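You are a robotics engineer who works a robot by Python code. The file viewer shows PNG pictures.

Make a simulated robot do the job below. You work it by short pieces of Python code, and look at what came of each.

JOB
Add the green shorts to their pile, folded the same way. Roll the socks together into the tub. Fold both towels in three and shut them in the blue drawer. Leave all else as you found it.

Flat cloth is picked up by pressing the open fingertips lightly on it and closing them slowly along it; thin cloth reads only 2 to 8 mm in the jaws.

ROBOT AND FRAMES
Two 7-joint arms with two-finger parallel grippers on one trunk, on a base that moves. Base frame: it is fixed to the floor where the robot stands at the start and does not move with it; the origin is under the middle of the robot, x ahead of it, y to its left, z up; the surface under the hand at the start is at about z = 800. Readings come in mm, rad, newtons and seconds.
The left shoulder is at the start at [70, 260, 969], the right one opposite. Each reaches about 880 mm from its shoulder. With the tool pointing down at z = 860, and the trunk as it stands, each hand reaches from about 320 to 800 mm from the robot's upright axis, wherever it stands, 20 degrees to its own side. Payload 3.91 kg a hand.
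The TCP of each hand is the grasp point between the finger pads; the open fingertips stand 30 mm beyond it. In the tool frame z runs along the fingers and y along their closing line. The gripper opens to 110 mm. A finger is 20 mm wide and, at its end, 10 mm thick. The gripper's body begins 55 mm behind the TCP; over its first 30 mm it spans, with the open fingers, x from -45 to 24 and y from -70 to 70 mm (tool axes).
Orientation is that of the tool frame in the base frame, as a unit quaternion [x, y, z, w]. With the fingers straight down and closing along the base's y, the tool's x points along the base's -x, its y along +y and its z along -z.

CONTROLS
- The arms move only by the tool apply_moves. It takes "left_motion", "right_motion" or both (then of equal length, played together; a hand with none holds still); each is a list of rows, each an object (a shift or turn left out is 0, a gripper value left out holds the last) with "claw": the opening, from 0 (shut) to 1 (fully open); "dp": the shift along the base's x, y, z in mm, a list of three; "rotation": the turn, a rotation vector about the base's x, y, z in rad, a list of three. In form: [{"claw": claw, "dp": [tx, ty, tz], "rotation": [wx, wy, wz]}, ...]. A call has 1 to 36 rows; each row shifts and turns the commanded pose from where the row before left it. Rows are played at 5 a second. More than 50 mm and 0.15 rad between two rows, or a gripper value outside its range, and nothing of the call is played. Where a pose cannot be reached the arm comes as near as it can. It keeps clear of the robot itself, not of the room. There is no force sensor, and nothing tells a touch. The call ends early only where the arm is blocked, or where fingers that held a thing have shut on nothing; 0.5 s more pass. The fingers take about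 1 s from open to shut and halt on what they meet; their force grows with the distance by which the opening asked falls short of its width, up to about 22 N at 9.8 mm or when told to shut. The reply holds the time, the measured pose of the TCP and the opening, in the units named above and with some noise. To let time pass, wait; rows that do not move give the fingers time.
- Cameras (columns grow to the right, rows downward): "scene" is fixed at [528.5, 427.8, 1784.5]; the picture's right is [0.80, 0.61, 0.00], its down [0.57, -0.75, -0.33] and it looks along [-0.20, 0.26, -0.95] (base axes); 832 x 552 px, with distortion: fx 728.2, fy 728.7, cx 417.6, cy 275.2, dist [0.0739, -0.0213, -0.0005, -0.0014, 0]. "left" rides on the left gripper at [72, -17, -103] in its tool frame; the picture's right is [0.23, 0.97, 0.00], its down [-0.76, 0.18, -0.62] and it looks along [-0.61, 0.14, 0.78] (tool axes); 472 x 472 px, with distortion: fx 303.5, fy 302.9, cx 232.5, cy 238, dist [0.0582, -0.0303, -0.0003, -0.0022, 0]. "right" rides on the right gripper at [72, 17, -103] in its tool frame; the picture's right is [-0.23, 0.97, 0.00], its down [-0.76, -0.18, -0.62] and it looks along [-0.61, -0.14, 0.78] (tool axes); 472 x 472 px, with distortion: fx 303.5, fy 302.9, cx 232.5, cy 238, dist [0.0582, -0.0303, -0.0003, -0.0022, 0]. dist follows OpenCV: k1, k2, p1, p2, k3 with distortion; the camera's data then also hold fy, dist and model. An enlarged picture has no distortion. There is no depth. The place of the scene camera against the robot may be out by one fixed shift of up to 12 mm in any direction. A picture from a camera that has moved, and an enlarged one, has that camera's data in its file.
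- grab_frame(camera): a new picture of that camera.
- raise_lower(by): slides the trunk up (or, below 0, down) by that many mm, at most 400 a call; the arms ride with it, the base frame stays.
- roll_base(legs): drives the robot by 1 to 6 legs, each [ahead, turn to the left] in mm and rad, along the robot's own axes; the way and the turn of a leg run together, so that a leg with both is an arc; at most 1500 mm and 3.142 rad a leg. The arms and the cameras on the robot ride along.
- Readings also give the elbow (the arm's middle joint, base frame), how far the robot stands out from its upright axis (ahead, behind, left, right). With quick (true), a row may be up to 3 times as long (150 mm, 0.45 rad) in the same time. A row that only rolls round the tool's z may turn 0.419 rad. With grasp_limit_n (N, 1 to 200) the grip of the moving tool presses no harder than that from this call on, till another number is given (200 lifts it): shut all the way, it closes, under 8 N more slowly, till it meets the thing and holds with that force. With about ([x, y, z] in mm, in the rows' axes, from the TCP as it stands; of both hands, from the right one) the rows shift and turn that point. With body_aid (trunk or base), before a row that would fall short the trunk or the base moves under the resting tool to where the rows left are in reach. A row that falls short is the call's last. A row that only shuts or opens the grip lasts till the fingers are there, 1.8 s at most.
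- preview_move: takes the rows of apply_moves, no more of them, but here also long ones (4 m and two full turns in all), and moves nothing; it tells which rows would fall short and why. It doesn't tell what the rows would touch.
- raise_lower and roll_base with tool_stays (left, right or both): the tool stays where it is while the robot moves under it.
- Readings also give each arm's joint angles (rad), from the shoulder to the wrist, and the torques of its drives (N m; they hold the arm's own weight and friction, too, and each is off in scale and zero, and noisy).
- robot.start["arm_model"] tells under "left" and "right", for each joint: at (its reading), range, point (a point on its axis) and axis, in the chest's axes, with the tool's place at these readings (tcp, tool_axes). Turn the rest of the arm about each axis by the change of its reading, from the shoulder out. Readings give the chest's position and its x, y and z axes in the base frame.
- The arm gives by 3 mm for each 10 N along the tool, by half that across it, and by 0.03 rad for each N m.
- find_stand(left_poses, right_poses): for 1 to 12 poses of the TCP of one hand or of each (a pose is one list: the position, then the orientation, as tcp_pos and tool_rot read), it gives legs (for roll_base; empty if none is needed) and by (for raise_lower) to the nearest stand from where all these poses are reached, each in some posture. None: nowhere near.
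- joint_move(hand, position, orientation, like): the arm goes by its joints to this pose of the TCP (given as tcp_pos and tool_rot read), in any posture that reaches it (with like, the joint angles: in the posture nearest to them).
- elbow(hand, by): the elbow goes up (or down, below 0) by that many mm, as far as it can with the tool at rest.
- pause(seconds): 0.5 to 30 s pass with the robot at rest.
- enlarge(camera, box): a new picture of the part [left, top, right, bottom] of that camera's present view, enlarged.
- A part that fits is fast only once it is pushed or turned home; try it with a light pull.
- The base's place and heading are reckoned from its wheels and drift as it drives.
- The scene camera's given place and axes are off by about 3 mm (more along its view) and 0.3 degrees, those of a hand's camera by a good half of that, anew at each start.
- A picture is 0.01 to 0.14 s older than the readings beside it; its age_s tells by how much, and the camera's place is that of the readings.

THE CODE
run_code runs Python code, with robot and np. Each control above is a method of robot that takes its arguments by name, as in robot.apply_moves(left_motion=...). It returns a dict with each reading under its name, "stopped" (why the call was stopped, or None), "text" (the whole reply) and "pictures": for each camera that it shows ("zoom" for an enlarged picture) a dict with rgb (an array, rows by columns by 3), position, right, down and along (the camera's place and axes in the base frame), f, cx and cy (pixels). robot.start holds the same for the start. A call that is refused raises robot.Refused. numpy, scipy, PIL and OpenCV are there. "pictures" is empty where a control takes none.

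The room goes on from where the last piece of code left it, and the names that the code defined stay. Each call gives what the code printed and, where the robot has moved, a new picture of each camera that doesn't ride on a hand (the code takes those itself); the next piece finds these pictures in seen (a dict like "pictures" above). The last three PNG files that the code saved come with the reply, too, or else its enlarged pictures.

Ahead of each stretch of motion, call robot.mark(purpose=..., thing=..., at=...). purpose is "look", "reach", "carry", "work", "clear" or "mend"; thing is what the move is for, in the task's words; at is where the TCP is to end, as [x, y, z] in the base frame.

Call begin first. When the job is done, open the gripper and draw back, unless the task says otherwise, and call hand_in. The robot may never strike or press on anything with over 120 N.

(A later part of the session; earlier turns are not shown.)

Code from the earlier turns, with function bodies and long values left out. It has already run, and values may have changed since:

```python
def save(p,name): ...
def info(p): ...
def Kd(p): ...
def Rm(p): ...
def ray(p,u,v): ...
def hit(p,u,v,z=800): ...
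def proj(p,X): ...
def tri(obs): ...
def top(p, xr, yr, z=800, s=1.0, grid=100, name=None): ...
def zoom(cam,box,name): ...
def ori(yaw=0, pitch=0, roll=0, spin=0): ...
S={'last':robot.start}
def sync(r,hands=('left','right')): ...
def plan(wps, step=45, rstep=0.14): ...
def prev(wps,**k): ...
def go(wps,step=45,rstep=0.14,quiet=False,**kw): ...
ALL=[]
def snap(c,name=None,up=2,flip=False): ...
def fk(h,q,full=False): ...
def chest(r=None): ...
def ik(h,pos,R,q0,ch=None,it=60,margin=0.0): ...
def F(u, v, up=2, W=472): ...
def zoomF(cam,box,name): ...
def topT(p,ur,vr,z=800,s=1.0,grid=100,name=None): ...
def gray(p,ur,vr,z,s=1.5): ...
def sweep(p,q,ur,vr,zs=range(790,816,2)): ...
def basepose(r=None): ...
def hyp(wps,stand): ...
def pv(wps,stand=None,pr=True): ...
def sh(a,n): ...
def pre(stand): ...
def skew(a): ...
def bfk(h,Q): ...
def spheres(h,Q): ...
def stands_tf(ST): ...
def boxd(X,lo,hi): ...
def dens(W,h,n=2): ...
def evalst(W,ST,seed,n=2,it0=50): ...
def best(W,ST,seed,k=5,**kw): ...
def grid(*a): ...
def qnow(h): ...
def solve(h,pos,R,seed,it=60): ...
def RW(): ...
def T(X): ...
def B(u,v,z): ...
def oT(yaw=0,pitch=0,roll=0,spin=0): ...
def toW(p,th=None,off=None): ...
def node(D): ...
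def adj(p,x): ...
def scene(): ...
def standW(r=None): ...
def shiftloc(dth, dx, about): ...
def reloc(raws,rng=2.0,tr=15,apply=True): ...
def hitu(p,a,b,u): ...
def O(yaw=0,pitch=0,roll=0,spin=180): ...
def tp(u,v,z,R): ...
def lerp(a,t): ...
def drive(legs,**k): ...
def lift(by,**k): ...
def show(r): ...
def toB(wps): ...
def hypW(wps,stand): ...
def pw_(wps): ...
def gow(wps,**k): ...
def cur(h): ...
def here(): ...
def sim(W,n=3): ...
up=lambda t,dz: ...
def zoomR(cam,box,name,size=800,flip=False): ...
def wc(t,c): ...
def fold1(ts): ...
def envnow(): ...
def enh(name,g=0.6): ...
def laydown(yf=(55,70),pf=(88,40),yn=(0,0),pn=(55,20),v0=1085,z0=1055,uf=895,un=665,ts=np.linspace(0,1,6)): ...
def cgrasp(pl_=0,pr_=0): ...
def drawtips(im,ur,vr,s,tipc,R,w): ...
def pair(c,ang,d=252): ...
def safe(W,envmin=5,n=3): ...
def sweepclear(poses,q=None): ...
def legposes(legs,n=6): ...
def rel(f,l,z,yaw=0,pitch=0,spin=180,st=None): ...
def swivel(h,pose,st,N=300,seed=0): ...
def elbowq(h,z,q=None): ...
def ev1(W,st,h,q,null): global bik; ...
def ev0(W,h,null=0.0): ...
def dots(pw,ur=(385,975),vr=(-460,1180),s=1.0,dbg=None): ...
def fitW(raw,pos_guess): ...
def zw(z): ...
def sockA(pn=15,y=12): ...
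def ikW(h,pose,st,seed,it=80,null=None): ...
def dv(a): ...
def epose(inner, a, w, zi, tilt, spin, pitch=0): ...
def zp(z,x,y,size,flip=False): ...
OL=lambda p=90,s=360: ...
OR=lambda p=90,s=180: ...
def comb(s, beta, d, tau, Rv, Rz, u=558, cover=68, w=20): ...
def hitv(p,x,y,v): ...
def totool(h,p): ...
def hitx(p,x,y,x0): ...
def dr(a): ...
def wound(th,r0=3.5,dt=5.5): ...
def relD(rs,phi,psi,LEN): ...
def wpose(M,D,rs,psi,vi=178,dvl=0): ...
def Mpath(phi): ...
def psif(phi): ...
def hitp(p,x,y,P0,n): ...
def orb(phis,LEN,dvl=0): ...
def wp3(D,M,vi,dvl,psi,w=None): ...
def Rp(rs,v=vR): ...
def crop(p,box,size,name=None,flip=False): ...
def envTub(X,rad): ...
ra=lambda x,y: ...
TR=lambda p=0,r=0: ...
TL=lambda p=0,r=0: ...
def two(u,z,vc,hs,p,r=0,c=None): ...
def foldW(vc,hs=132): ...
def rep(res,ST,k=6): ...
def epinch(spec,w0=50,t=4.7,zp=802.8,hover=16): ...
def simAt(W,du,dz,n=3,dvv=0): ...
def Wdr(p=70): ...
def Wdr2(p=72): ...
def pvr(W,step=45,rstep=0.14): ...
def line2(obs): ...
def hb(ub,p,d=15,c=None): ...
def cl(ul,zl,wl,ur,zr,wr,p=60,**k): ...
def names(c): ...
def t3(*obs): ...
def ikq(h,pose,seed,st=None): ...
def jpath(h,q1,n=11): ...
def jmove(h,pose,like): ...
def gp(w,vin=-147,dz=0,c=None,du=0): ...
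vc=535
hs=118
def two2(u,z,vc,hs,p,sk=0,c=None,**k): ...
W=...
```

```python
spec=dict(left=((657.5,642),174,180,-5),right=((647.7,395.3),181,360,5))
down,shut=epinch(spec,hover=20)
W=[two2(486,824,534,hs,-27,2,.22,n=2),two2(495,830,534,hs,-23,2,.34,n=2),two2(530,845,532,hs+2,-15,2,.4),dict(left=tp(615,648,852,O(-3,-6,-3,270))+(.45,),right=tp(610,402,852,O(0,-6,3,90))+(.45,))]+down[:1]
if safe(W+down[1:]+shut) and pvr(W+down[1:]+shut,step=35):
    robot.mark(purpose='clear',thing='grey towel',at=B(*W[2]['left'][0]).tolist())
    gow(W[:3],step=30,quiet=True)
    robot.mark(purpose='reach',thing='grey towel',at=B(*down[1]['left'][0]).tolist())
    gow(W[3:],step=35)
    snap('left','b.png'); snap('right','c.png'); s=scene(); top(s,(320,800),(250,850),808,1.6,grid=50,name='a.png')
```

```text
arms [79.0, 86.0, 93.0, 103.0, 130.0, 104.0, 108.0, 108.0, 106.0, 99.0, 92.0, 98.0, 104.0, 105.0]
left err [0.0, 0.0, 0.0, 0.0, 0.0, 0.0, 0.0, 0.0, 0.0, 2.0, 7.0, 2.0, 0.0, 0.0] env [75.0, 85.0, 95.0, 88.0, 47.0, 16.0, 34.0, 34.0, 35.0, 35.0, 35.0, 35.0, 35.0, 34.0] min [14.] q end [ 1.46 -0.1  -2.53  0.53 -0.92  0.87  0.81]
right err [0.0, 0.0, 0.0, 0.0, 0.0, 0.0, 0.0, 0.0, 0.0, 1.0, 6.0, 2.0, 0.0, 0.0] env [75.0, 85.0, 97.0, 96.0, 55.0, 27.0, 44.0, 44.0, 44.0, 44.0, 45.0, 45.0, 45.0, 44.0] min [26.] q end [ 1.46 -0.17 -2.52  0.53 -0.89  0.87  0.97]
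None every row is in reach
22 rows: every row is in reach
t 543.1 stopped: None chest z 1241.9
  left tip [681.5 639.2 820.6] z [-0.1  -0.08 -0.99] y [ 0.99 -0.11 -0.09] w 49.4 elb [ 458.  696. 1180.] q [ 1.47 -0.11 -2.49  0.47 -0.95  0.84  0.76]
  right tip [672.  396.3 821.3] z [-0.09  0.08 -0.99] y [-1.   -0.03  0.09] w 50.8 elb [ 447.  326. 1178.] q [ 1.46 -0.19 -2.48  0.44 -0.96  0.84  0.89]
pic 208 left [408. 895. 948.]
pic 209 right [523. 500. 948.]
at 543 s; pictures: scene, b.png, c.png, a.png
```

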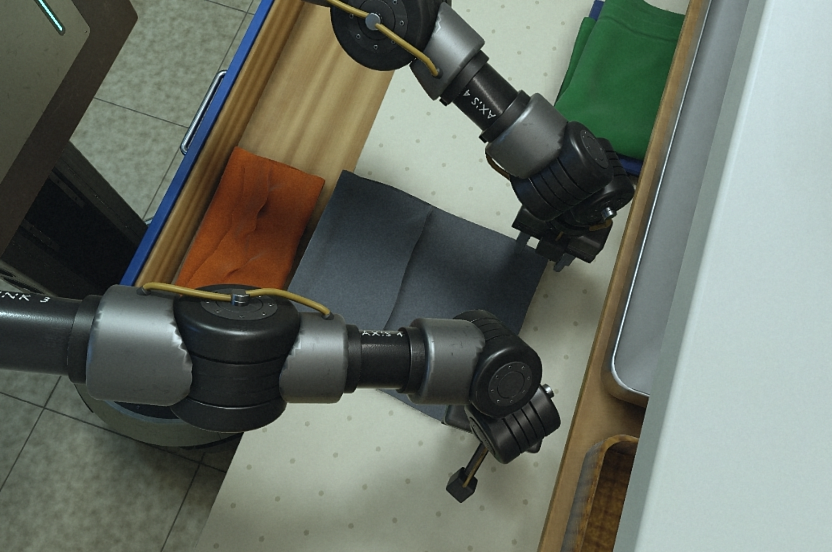

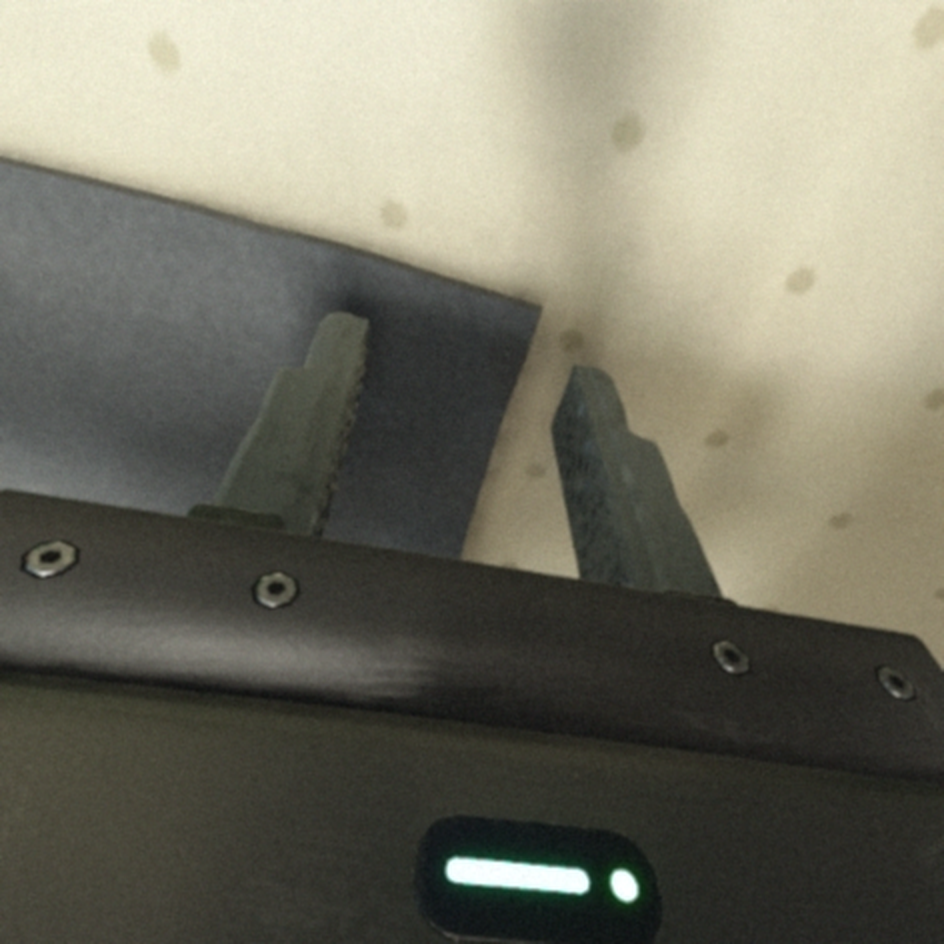

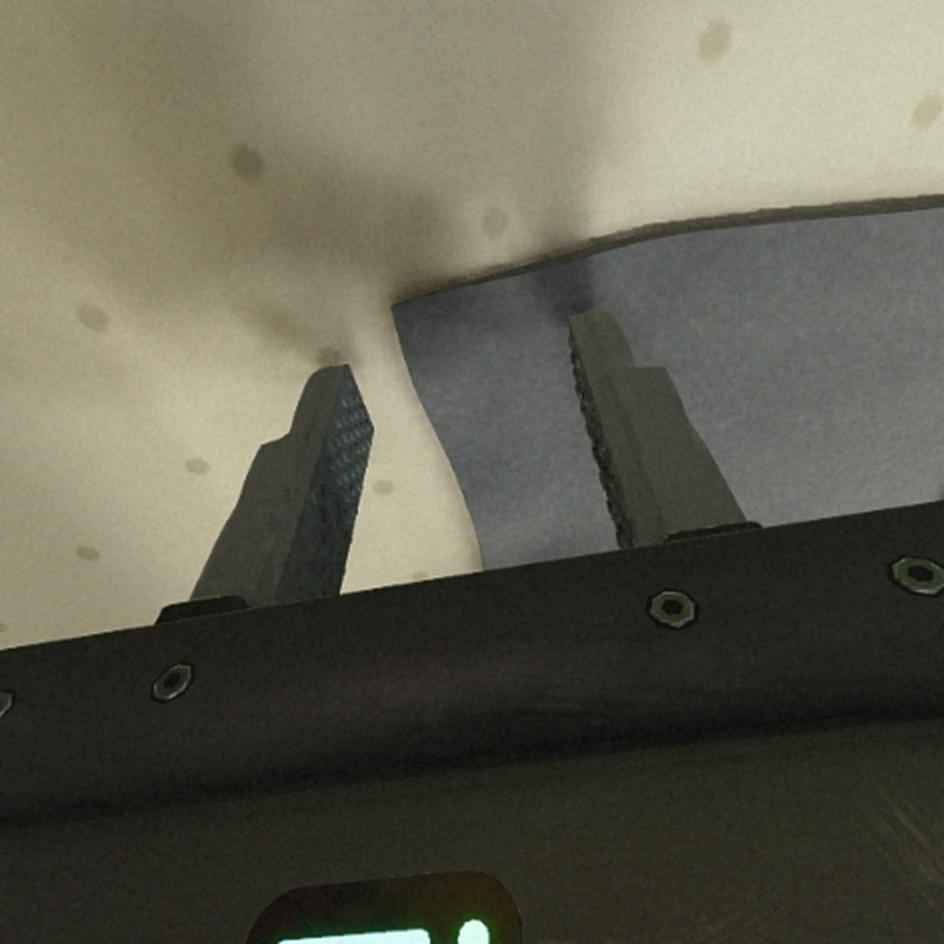

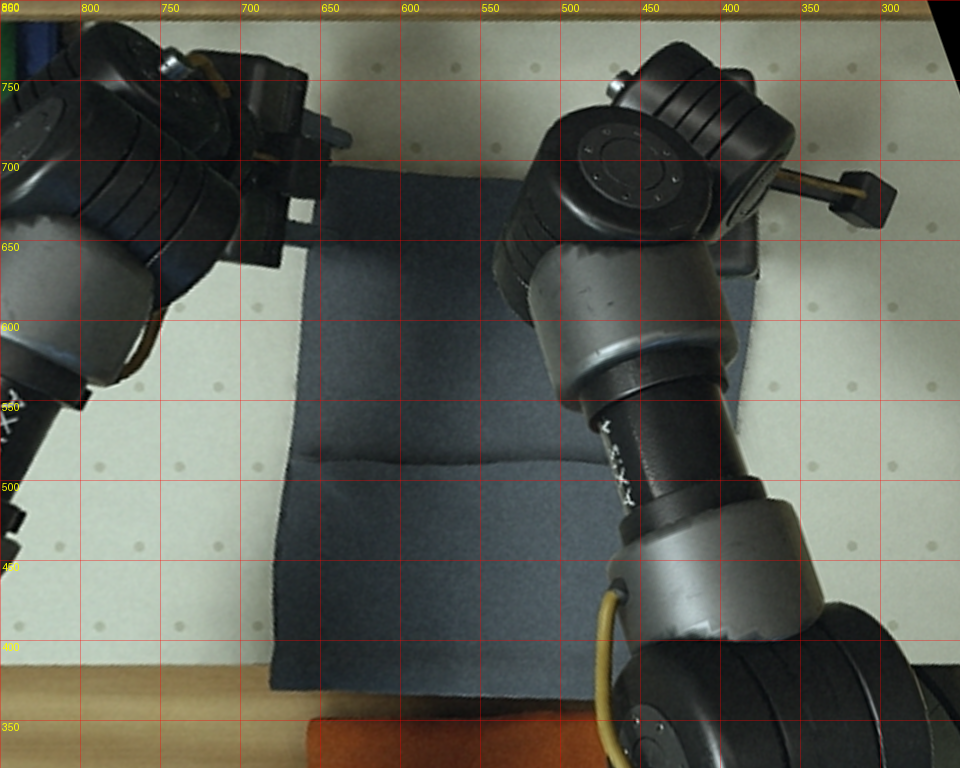

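```python
PL=toW(ALL[208]); PR=toW(ALL[209])
good=True
for h,p,(x,y) in (('left',PL,(541,307)),('right',PR,(392,305))):
    q=hit(p,x/2,y/2,804.5)[:2]-np.array(spec[h][0]);a=spec[h][1];al,ac=q@dv(a),q@dv(a+90);print(h,al.round(1),ac.round(1));good&=(-45<al<-34 and 10<abs(ac)<21)
hs=122
W=[two2(650,828,520,hs,-4,5),two2(618,884,523,hs,3,5),two2(560,921,528,hs,8,4),two2(500,914,533,hs,14,4),two2(450,880,537,hs,20,3),two2(416,842,540,hs,24,3),two2(396,823,542,hs,26,2)]
if good and safe(down[1:]+shut+W) and pvr(down[1:]+shut+W,step=30):
    gow(down[1:]+shut)
    if S['ok'] and min(S['last']['left_grip_width'],S['last']['right_grip_width'])>2.5:
        robot.mark(purpose='work',thing='grey towel',at=B(*W[-1]['left'][0]).tolist())
        gow(W,step=26)
    snap('left','b.png'); snap('right','c.png'); s=scene(); top(s,(320,600),(340,740),812,2.4,grid=50,name='a.png')
```

```text
left -39.3 -14.1
right -38.1 14.3
arms [101.0, 108.0, 108.0, 105.0, 99.0, 92.0, 98.0, 104.0, 105.0, 86.0, 119.0, 128.0, 122.0, 93.0, 57.0, 34.0]
left err [0.0, 0.0, 0.0, 0.0, 2.0, 8.0, 2.0, 0.0, 0.0, 0.0, 0.0, 0.0, 0.0, 0.0, 0.0, 0.0] env [16.0, 34.0, 34.0, 35.0, 35.0, 35.0, 35.0, 35.0, 34.0, 21.0, 62.0, 134.0, 192.0, 151.0, 113.0, 103.0] min [16.] q end [ 1.58 -0.06 -2.47  2.39 -1.32 -0.92  2.56]
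right err [0.0, 0.0, 0.0, 0.0, 2.0, 7.0, 2.0, 0.0, 0.0, 0.0, 0.0, 0.0, 0.0, 0.0, 0.0, 0.0] env [26.0, 44.0, 44.0, 44.0, 44.0, 45.0, 45.0, 45.0, 44.0, 35.0, 72.0, 142.0, 192.0, 151.0, 115.0, 106.0] min [26.] q end [ 1.59 -0.26 -2.35  2.25 -1.32 -0.73  2.56]
None every row is in reach
27 rows: every row is in reach
t 546.6 stopped: None chest z 1241.0
  left tip [662.6 640.5 804.7] z [-0.13 -0.07 -0.99] y [ 0.99 -0.12 -0.13] w 5.5 elb [ 459.  706. 1177.] q [ 1.46 -0.08 -2.43  0.54 -0.98  0.78  0.75]
  right tip [652.7 396.3 804.5] z [-0.13  0.09 -0.99] y [-0.99 -0.03  0.13] w 6.1 elb [ 445.  326. 1165.] q [ 1.42 -0.18 -2.4   0.42 -1.05  0.78  0.8 ]
t 550.8 stopped: None chest z 1241.6
  left tip [397.8 663.3 824.1] z [ 0.46 -0.   -0.89] y [0.89 0.   0.46] w 2.7 elb [ 462.  693. 1223.] q [ 1.59 -0.12 -2.52  2.4  -1.32 -0.94  2.64]
  right tip [393.7 420.7 824.7] z [ 0.46  0.   -0.89] y [-0.89  0.   -0.46] w 4.4 elb [ 443.  362. 1225.] q [ 1.59 -0.28 -2.35  2.26 -1.36 -0.75  2.62]
pic 210 left [ 59. 791. 935.]
pic 211 right [178. 422. 935.]
at 551 s; pictures: scene, b.png, c.png, a.png
```

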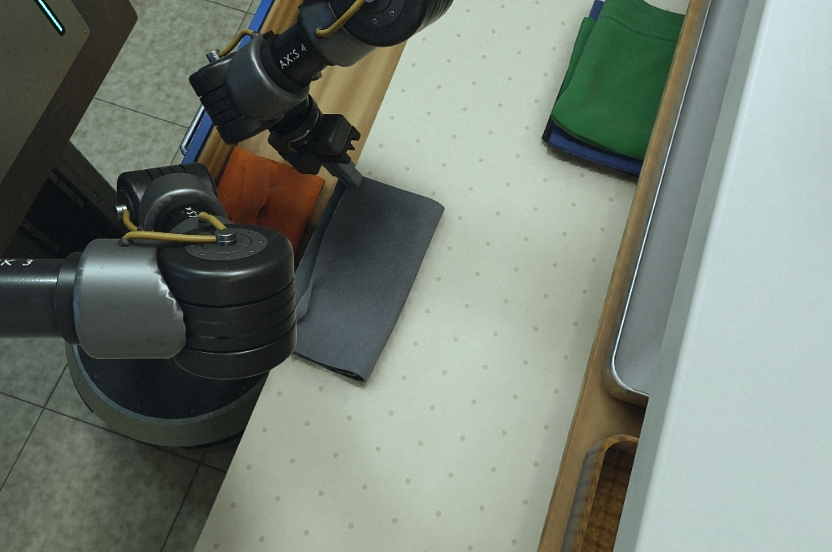

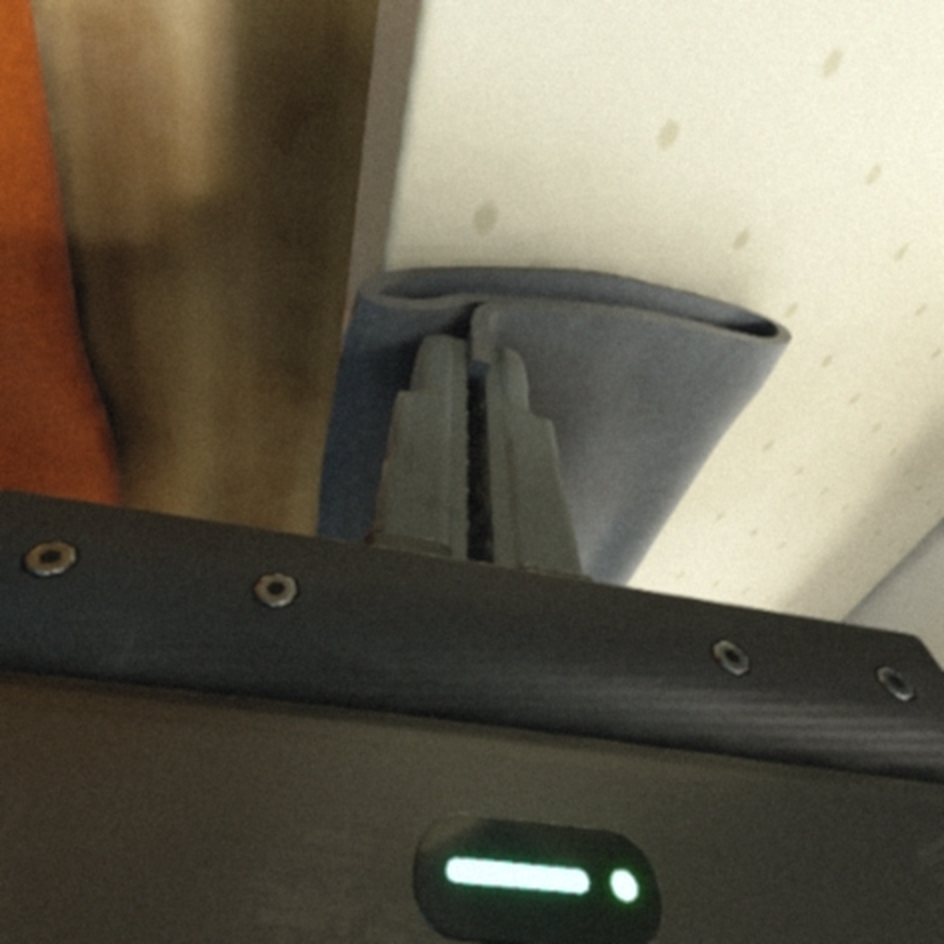

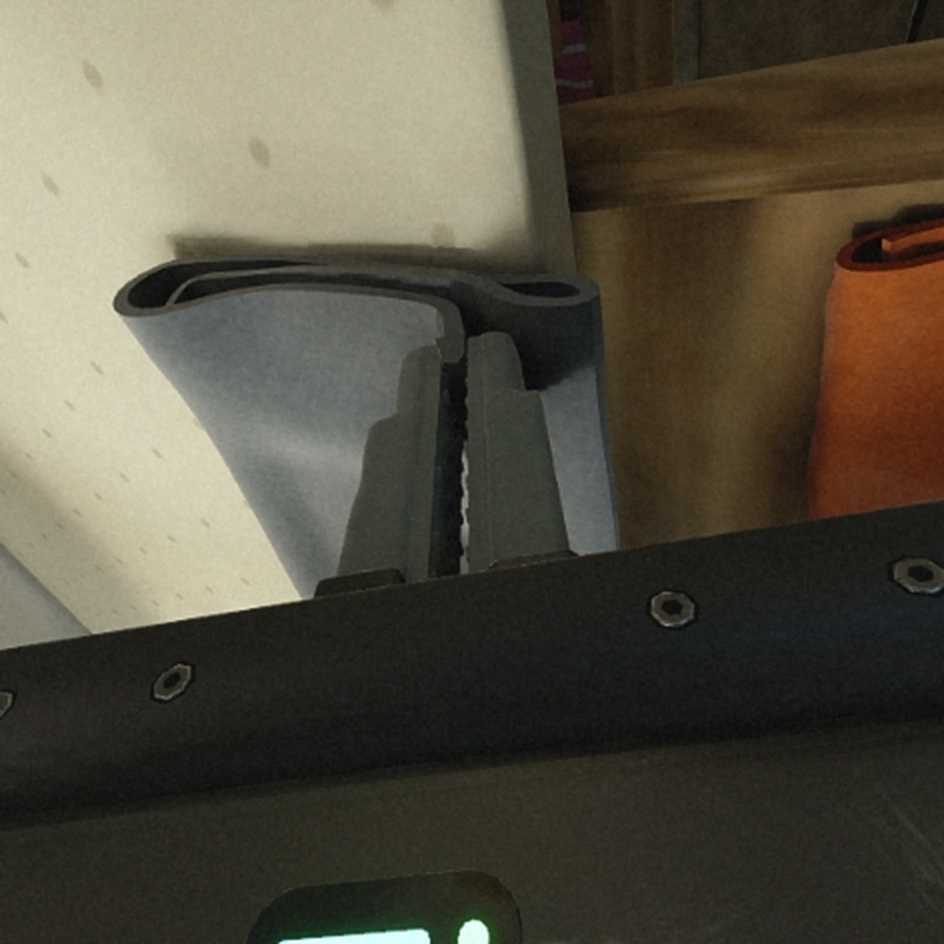

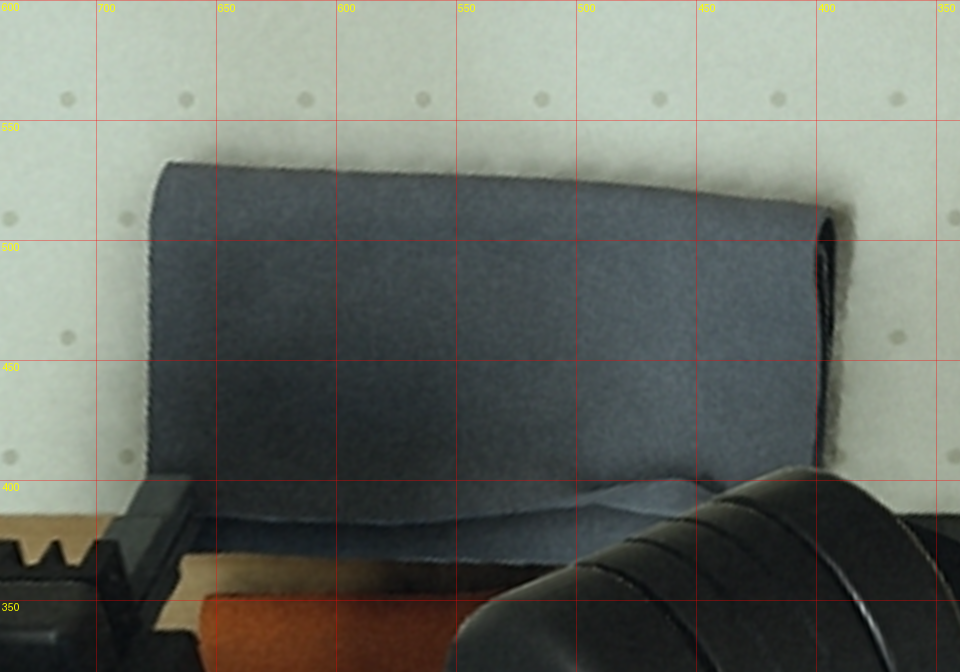

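```python
def lr(ul,zl,ur,zr,p,c=None,vl=663,vr=421,**k):
    d=dict(left=tp(ul,vl,zl,TL(p)),right=tp(ur,vr,zr,TR(p)))
    if c is not None: d={h:v+(c,) for h,v in d.items()}
    d.update(k);return d
W=[lr(410,818,401,819,26),lr(410,811,400,811.6,26,n=2),lr(395,811,394,811.6,26,n=3),lr(390,820,392,820,22),lr(378,822,390,822,18,n=2)]
if safe(W) and pvr(W):
    gow(W,step=20)
    snap('left','b.png'); snap('right','c.png'); s=scene(); top(s,(320,600),(340,740),812,2.4,grid=50,name='a.png')
```

```text
arms [34.0, 40.0, 41.0, 31.0, 47.0, 60.0]
left err [0.0, 0.0, 0.0, 0.0, 0.0, 0.0] env [103.0, 93.0, 87.0, 95.0, 107.0, 116.0] min [87.] q end [ 1.59  0.08 -2.35  2.39 -1.21 -0.78  2.31]
right err [0.0, 0.0, 0.0, 0.0, 0.0, 0.0] env [106.0, 98.0, 93.0, 96.0, 106.0, 110.0] min [93.] q end [ 1.6  -0.11 -2.24  2.21 -1.2  -0.61  2.29]
None every row is in reach
9 rows: every row is in reach
t 553.5 stopped: None chest z 1242.0
  left tip [378.  661.8 823.6] z [ 0.33 -0.01 -0.94] y [ 0.94 -0.    0.33] w 2.7 elb [ 469.  750. 1232.] q [ 1.61  0.04 -2.4   2.4  -1.18 -0.82  2.34]
  right tip [390.1 421.7 824.1] z [ 0.33  0.   -0.94] y [-0.94  0.   -0.33] w 4.4 elb [ 457.  307. 1233.] q [ 1.6  -0.12 -2.25  2.22 -1.23 -0.63  2.33]
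pic 212 left [ 56. 789. 943.]
pic 213 right [190. 427. 944.]
at 554 s; pictures: scene, b.png, c.png, a.png
```

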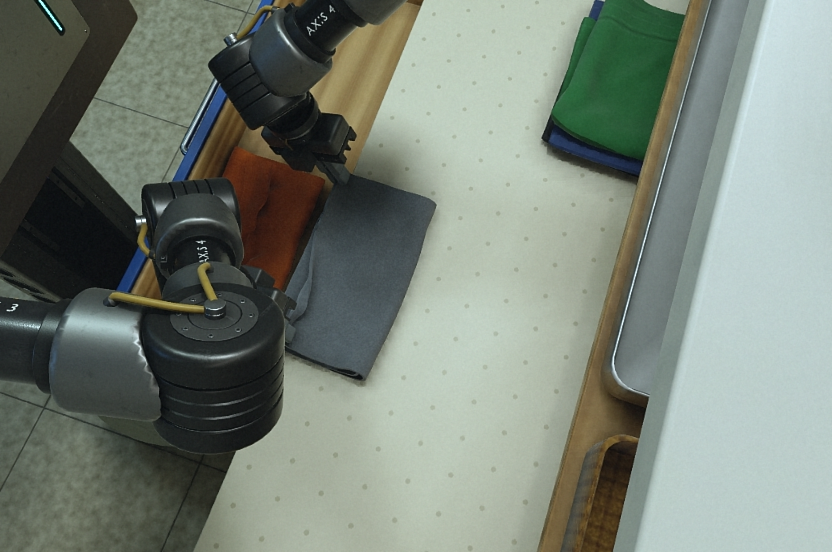

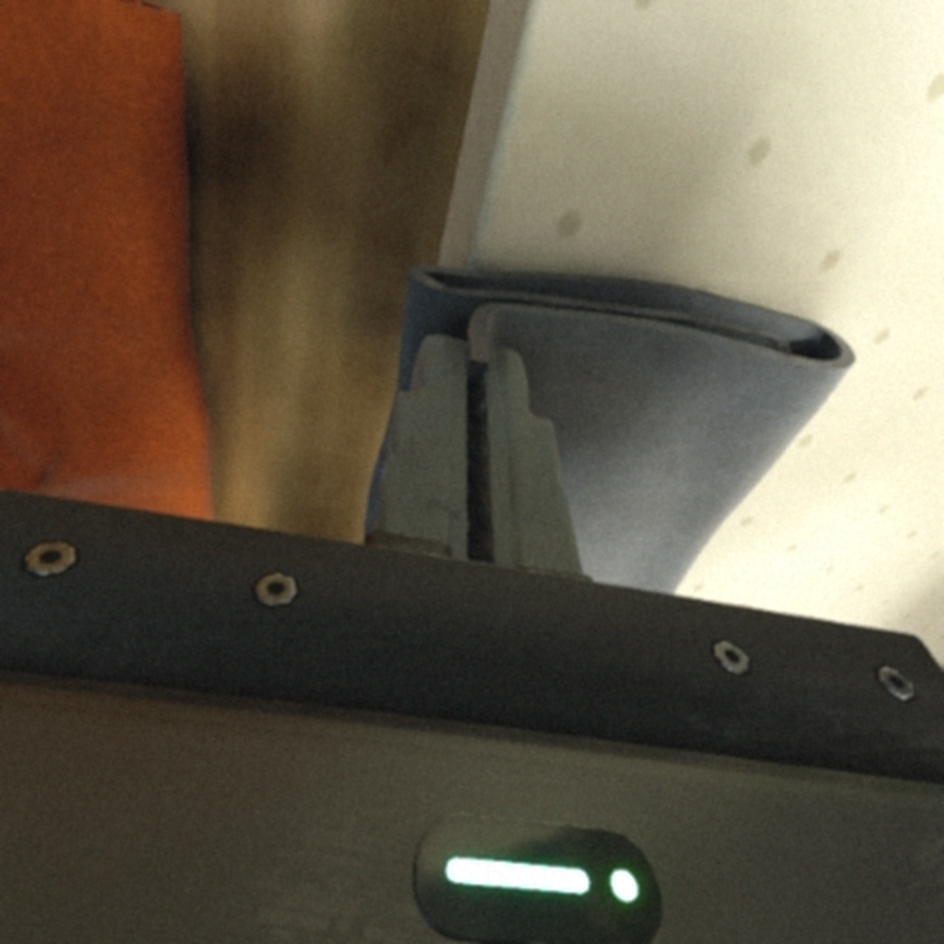

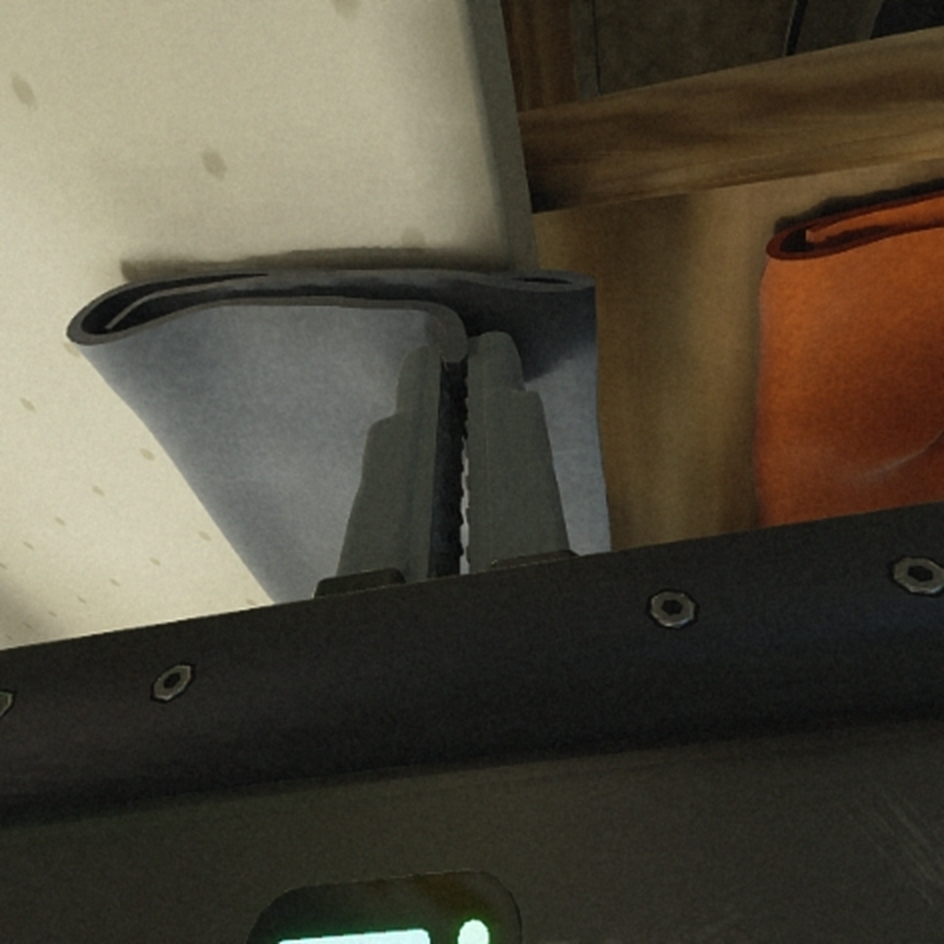

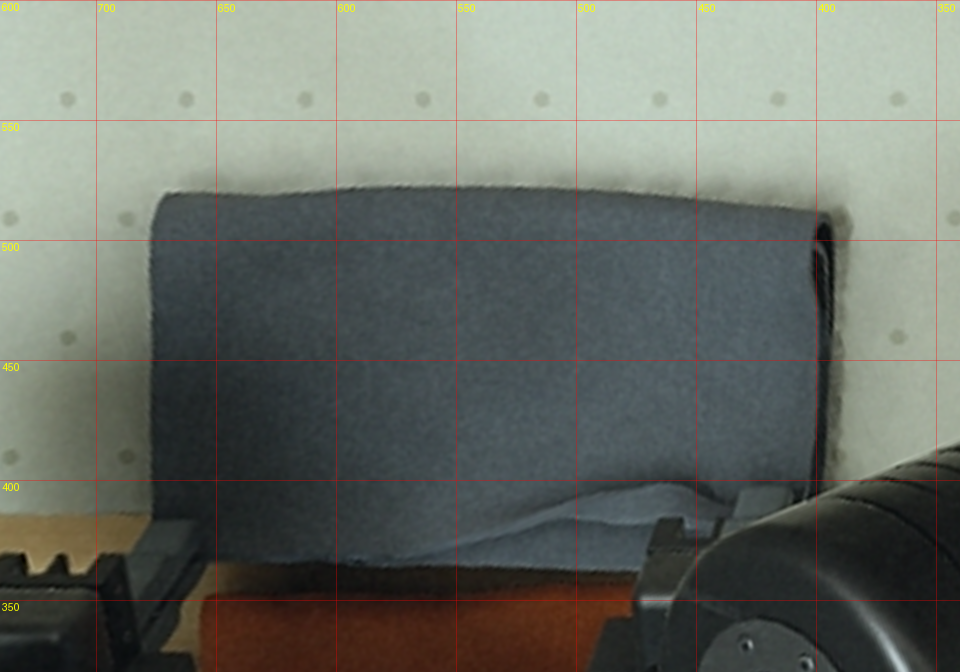

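```python
W=[lr(374,827,383,827,17,.22,n=2),lr(366,836,372,836,15,.36,n=2),lr(372,866,372,866,11,.45,vl=672,vr=410)]
if safe(W) and pvr(W,step=30):
    robot.mark(purpose='clear',thing='grey towel',at=B(*W[-1]['left'][0]).tolist())
    gow(W,step=30)
    snap('left','b.png'); snap('right','c.png'); s=scene(); top(s,(320,600),(340,740),812,2.4,grid=50,name='a.png')
```

```text
arms [60.0, 61.0, 65.0, 104.0]
left err [0.0, 0.0, 0.0, 0.0] env [116.0, 122.0, 132.0, 160.0] min [116.] q end [ 1.73  0.2  -2.26  2.46 -1.11 -0.55  2.16]
right err [0.0, 0.0, 0.0, 0.0] env [110.0, 118.0, 131.0, 160.0] min [110.] q end [ 1.74 -0.04 -2.18  2.32 -1.12 -0.42  2.26]
None every row is in reach
6 rows: every row is in reach
t 555.4 stopped: None chest z 1247.4
  left tip [372.5 670.5 867.1] z [ 0.22 -0.01 -0.98] y [0.98 0.   0.22] w 50.0 elb [ 465.  802. 1284.] q [ 1.72  0.18 -2.29  2.46 -1.1  -0.6   2.17]
  right tip [371.9 411.1 867.3] z [ 0.22  0.01 -0.98] y [-0.98  0.   -0.22] w 48.9 elb [ 459.  277. 1279.] q [ 1.7  -0.04 -2.16  2.33 -1.18 -0.47  2.29]
pic 214 left [ 62. 800. 993.]
pic 215 right [190. 415. 993.]
at 555 s; pictures: scene, b.png, c.png, a.png
```

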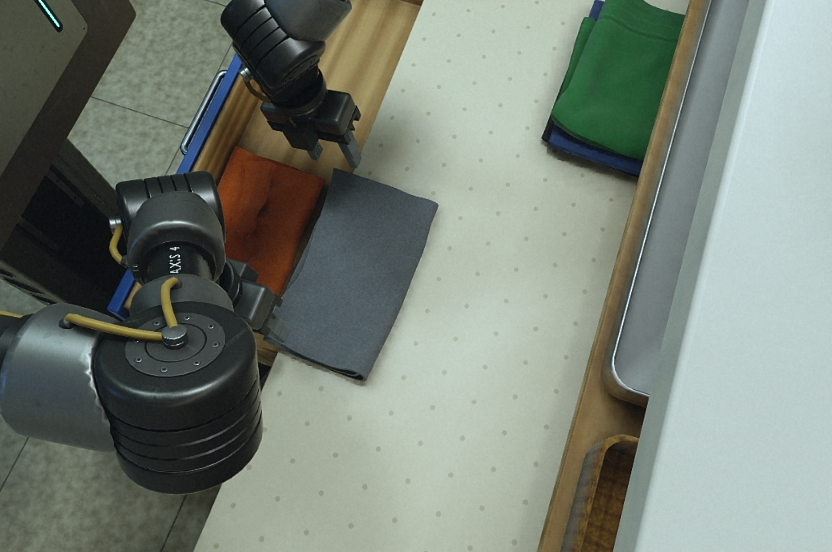

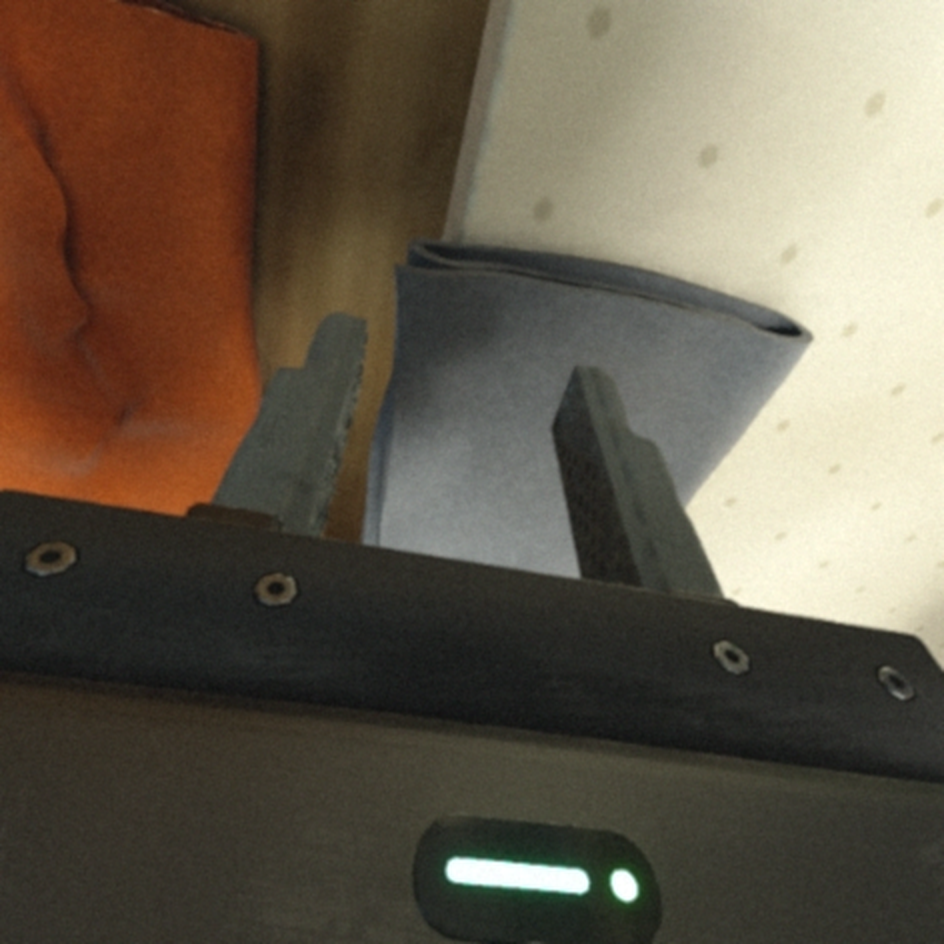

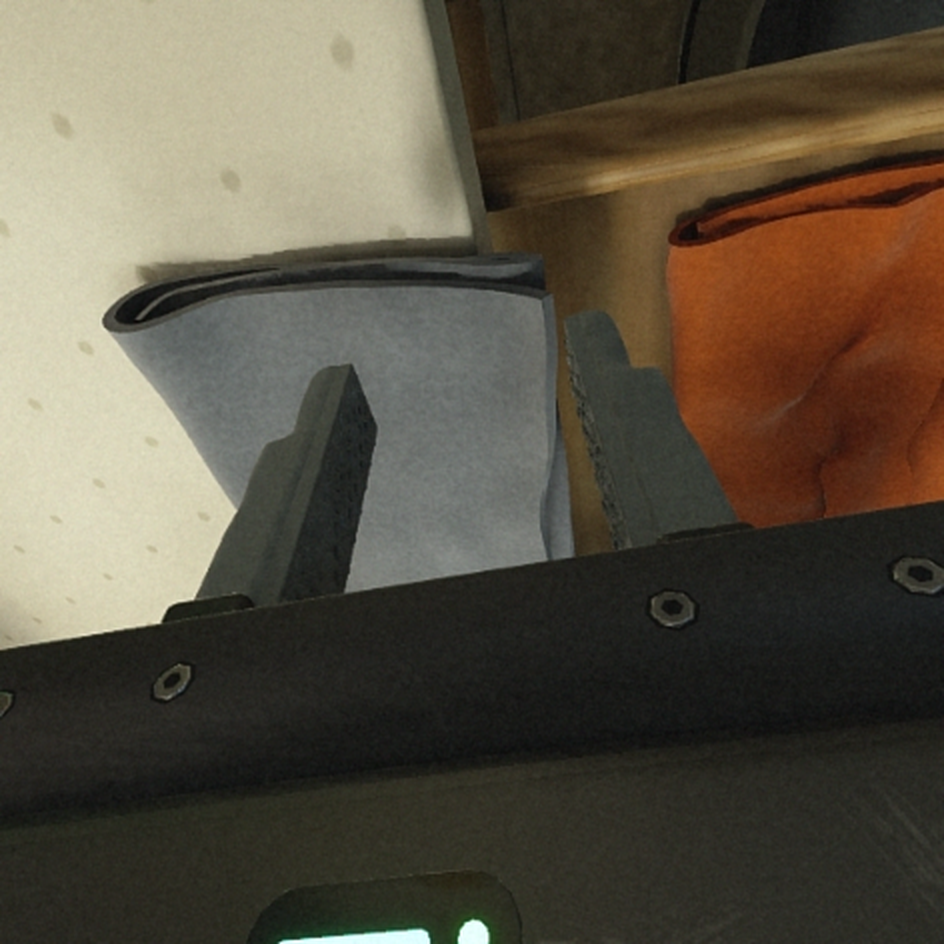

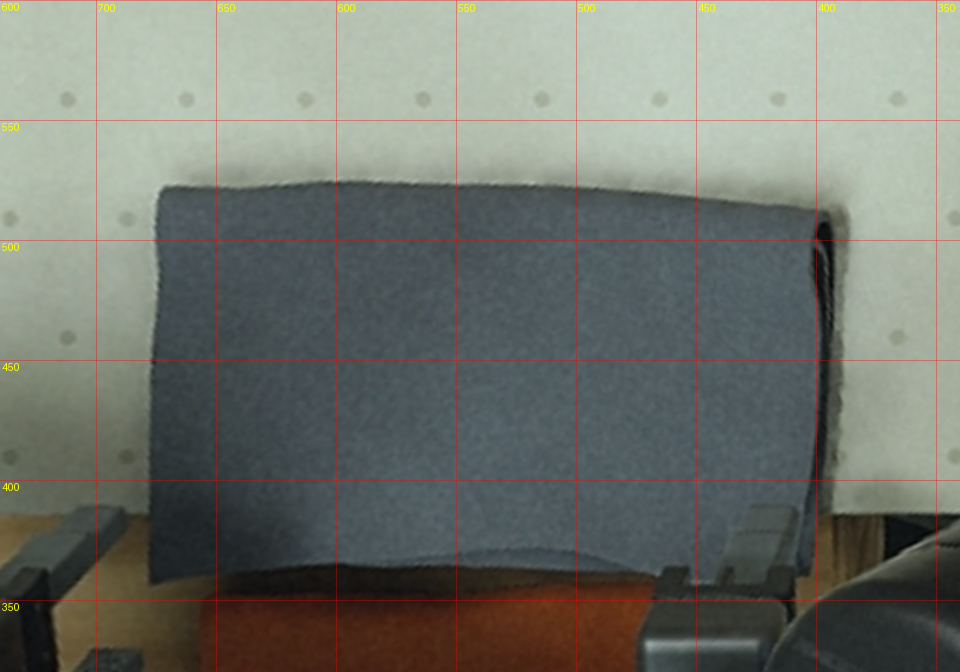

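```python
hs=116
Wt2=[two(300,850,539,hs,50),two(384,805,539,hs,60),two(390,860,545,hs,50),two(380,935,600,hs,35),two(330,900,780,hs,25),two(320,830,872,hs,22),two(315,780,872,hs,20),two(228,703,872,hs,13),two(190,800,872,hs,14)]
ST=grid([-380,-340,-300,-260],[620,660,700,740],[-8,0,8],[1160,1247])
sd={h:np.array([1.5,0.2,-2.1,1.5,-0.7,-0.9,1.2]) for h in('left','right')}
r=best(Wt2,ST,sd,k=12); rep(r,ST,12)
```

```text
[-300.  660.    8. 1160.] score 57.0 arms 116.0 ('l', 'err', 0.0, 'mar', 0.16, 'env', 94.0, 'tr', 49.0) ('r', 'err', 0.0, 'mar', 0.21, 'env', 94.0, 'tr', 55.0)
[-300.  700.    0. 1160.] score 55.0 arms 111.0 ('l', 'err', 0.0, 'mar', 0.15, 'env', 94.0, 'tr', 46.0) ('r', 'err', 0.0, 'mar', 0.17, 'env', 94.0, 'tr', 47.0)
[-300.  620.    8. 1160.] score 48.0 arms 98.0 ('l', 'err', 0.0, 'mar', 0.22, 'env', 94.0, 'tr', 59.0) ('r', 'err', 0.0, 'mar', 0.13, 'env', 94.0, 'tr', 42.0)
[-340.  700.    0. 1160.] score 44.0 arms 116.0 ('l', 'err', 0.0, 'mar', 0.16, 'env', 94.0, 'tr', 55.0) ('r', 'err', 0.0, 'mar', 0.11, 'env', 94.0, 'tr', 41.0)
[-340.  660.    8. 1247.] score 44.0 arms 116.0 ('l', 'err', 0.0, 'mar', 0.11, 'env', 94.0, 'tr', 29.0) ('r', 'err', 0.0, 'mar', 0.17, 'env', 94.0, 'tr', 36.0)
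[-340.  660.    8. 1160.] score 42.0 arms 116.0 ('l', 'err', 0.0, 'mar', 0.11, 'env', 94.0, 'tr', 49.0) ('r', 'err', 0.0, 'mar', 0.21, 'env', 94.0, 'tr', 53.0)
[-300.  620.    8. 1247.] score 38.0 arms 116.0 ('l', 'err', 0.0, 'mar', 0.14, 'env', 94.0, 'tr', 53.0) ('r', 'err', 0.0, 'mar', 0.09, 'env', 94.0, 'tr', 24.0)
[-340.  740.    0. 1160.] score 38.0 arms 116.0 ('l', 'err', 0.0, 'mar', 0.09, 'env', 94.0, 'tr', 43.0) ('r', 'err', 0.0, 'mar', 0.24, 'env', 94.0, 'tr', 56.0)
[-300.  740.   -8. 1160.] score 37.0 arms 104.0 ('l', 'err', 0.0, 'mar', 0.14, 'env', 94.0, 'tr', 45.0) ('r', 'err', 0.0, 'mar', 0.09, 'env', 94.0, 'tr', 39.0)
[-260.  700.    0. 1247.] score 36.0 arms 106.0 ('l', 'err', 0.0, 'mar', 0.09, 'env', 94.0, 'tr', 42.0) ('r', 'err', 0.0, 'mar', 0.17, 'env', 94.0, 'tr', 36.0)
[-260.  660.    8. 1160.] score 35.0 arms 71.0 ('l', 'err', 0.0, 'mar', 0.08, 'env', 94.0, 'tr', 39.0) ('r', 'err', 0.0, 'mar', 0.17, 'env', 94.0, 'tr', 51.0)
[-300.  740.    0. 1160.] score 34.0 arms 115.0 ('l', 'err', 0.0, 'mar', 0.08, 'env', 94.0, 'tr', 39.0) ('r', 'err', 0.0, 'mar', 0.24, 'env', 94.0, 'tr', 60.0)
left [ 1.59 -0.22 -1.95  1.54 -1.25 -0.84  1.66] [ 1.65  0.67 -1.97  1.93 -1.1  -0.28  1.08]
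right [ 1.58  0.83 -2.    2.21 -1.05 -1.1   1.35] [ 1.68 -0.16 -2.    1.61 -1.2  -0.14  1.91]
[-300.  660.    8. 1160.] sc 57.0 [('l', 1.21, 1.93, 0.16, 5, 0, 48), ('r', 1.16, 2.21, 0.21, 5, 0, 54)]
[-300.  700.    0. 1160.] sc 55.0 [('l', 1.25, 2.09, 0.15, 2, 0, 45), ('r', 1.08, 2.09, 0.17, 2, 0, 47)]
[-300.  620.    8. 1160.] sc 48.0 [('l', 1.32, 1.9, 0.22, 5, 0, 59), ('r', 0.97, 2.19, 0.13, 2, 0, 41)]
[-340.  700.    0. 1160.] sc 44.0 [('l', 1.09, 1.93, 0.16, 5, 0, 54), ('r', 0.8, 1.95, 0.11, 2, 0, 41)]
[-340.  660.    8. 1247.] sc 44.0 [('l', 0.78, 1.59, 0.11, 5, 0, 28), ('r', 0.63, 1.93, 0.17, 2, 0, 35)]
[-340.  660.    8. 1160.] sc 42.0 [('l', 0.91, 1.76, 0.11, 5, 0, 48), ('r', 0.93, 2.07, 0.21, 5, 0, 53)]
[-300.  620.    8. 1247.] sc 38.0 [('l', 1.14, 1.74, 0.14, 5, 0, 52), ('r', 0.68, 2.03, 0.09, 2, 0, 23)]
[-340.  740.    0. 1160.] sc 38.0 [('l', 0.9, 1.93, 0.09, 5, 0, 42), ('r', 0.99, 1.94, 0.24, 5, 0, 55)]
[-300.  740.   -8. 1160.] sc 37.0 [('l', 1.26, 2.22, 0.14, 5, 0, 44), ('r', 0.97, 1.96, 0.09, 2, 0, 39)]
[-260.  700.    0. 1247.] sc 36.0 [('l', 1.2, 2.06, 0.09, 5, 0, 42), ('r', 1.08, 2.06, 0.17, 5, 0, 35)]
[-260.  660.    8. 1160.] sc 35.0 [('l', 1.37, 2.09, 0.08, 2, 0, 38), ('r', 1.35, 2.34, 0.17, 4, 0, 51)]
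[-300.  740.    0. 1160.] sc 34.0 [('l', 1.11, 2.09, 0.08, 2, 0, 38), ('r', 1.23, 2.08, 0.24, 5, 0, 60)]
at 555 s; pictures: none, as the robot has not moved
```

```python
r=evalst(Wt2,[[-320,690,2,1247]],sd);print(r['score'],[(r[h]['err'],r[h]['mar'],r[h]['Q'][:,0,3].min()) for h in sd])
legs=[(-200,-56),(-200,59)]
P=legposes(legs,5);print(np.round(P[-1]))
if sweepclear(P)>30:
    robot.mark(purpose='reach',thing='grey towel',at=B(358,539,820).tolist())
    h0=standW()[1];r=drive(legs);shiftloc(np.radians(-(standW()[1]-h0)*0.02),[0,0],standW()[0])
    snap('left','b.png');snap('right','c.png')
```

```text
[31.84072556] [(array([9.91017354e-08]), array([0.07280242]), np.float64(0.9776978381435589)), (array([1.68123099e-06]), array([0.14385721]), np.float64(0.7024947809164128))]
[-321.  683.    2. 1247.]
sweep {'left': [159.0, 163.0, 167.0, 179.0, 206.0, 245.0, 238.0, 245.0, 268.0, 309.0, 368.0], 'right': [160.0, 172.0, 206.0, 263.0, 336.0, 416.0, 377.0, 351.0, 339.0, 342.0, 358.0]}
t 561.0 stopped: None chest z 1247.4
  left tip [ 19.  876.1 866.7] z [ 0.21  0.01 -0.98] y [0.97 0.07 0.21] w 50.0 elb [ 101. 1014. 1283.] q [ 1.72  0.18 -2.29  2.46 -1.1  -0.6   2.17]
  right tip [ 39.1 617.8 866.8] z [ 0.22  0.02 -0.98] y [-0.97 -0.07 -0.22] w 48.9 elb [ 136.  492. 1279.] q [ 1.7  -0.04 -2.16  2.32 -1.18 -0.46  2.28]
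  stand (odometry) [-322.  682.] 3.2 [520.0, 280.0, 390.0, 330.0]
pic 216 left [-343.  877.  992.]
pic 217 right [-185.  503.  992.]
at 561 s; pictures: scene, b.png, c.png
```

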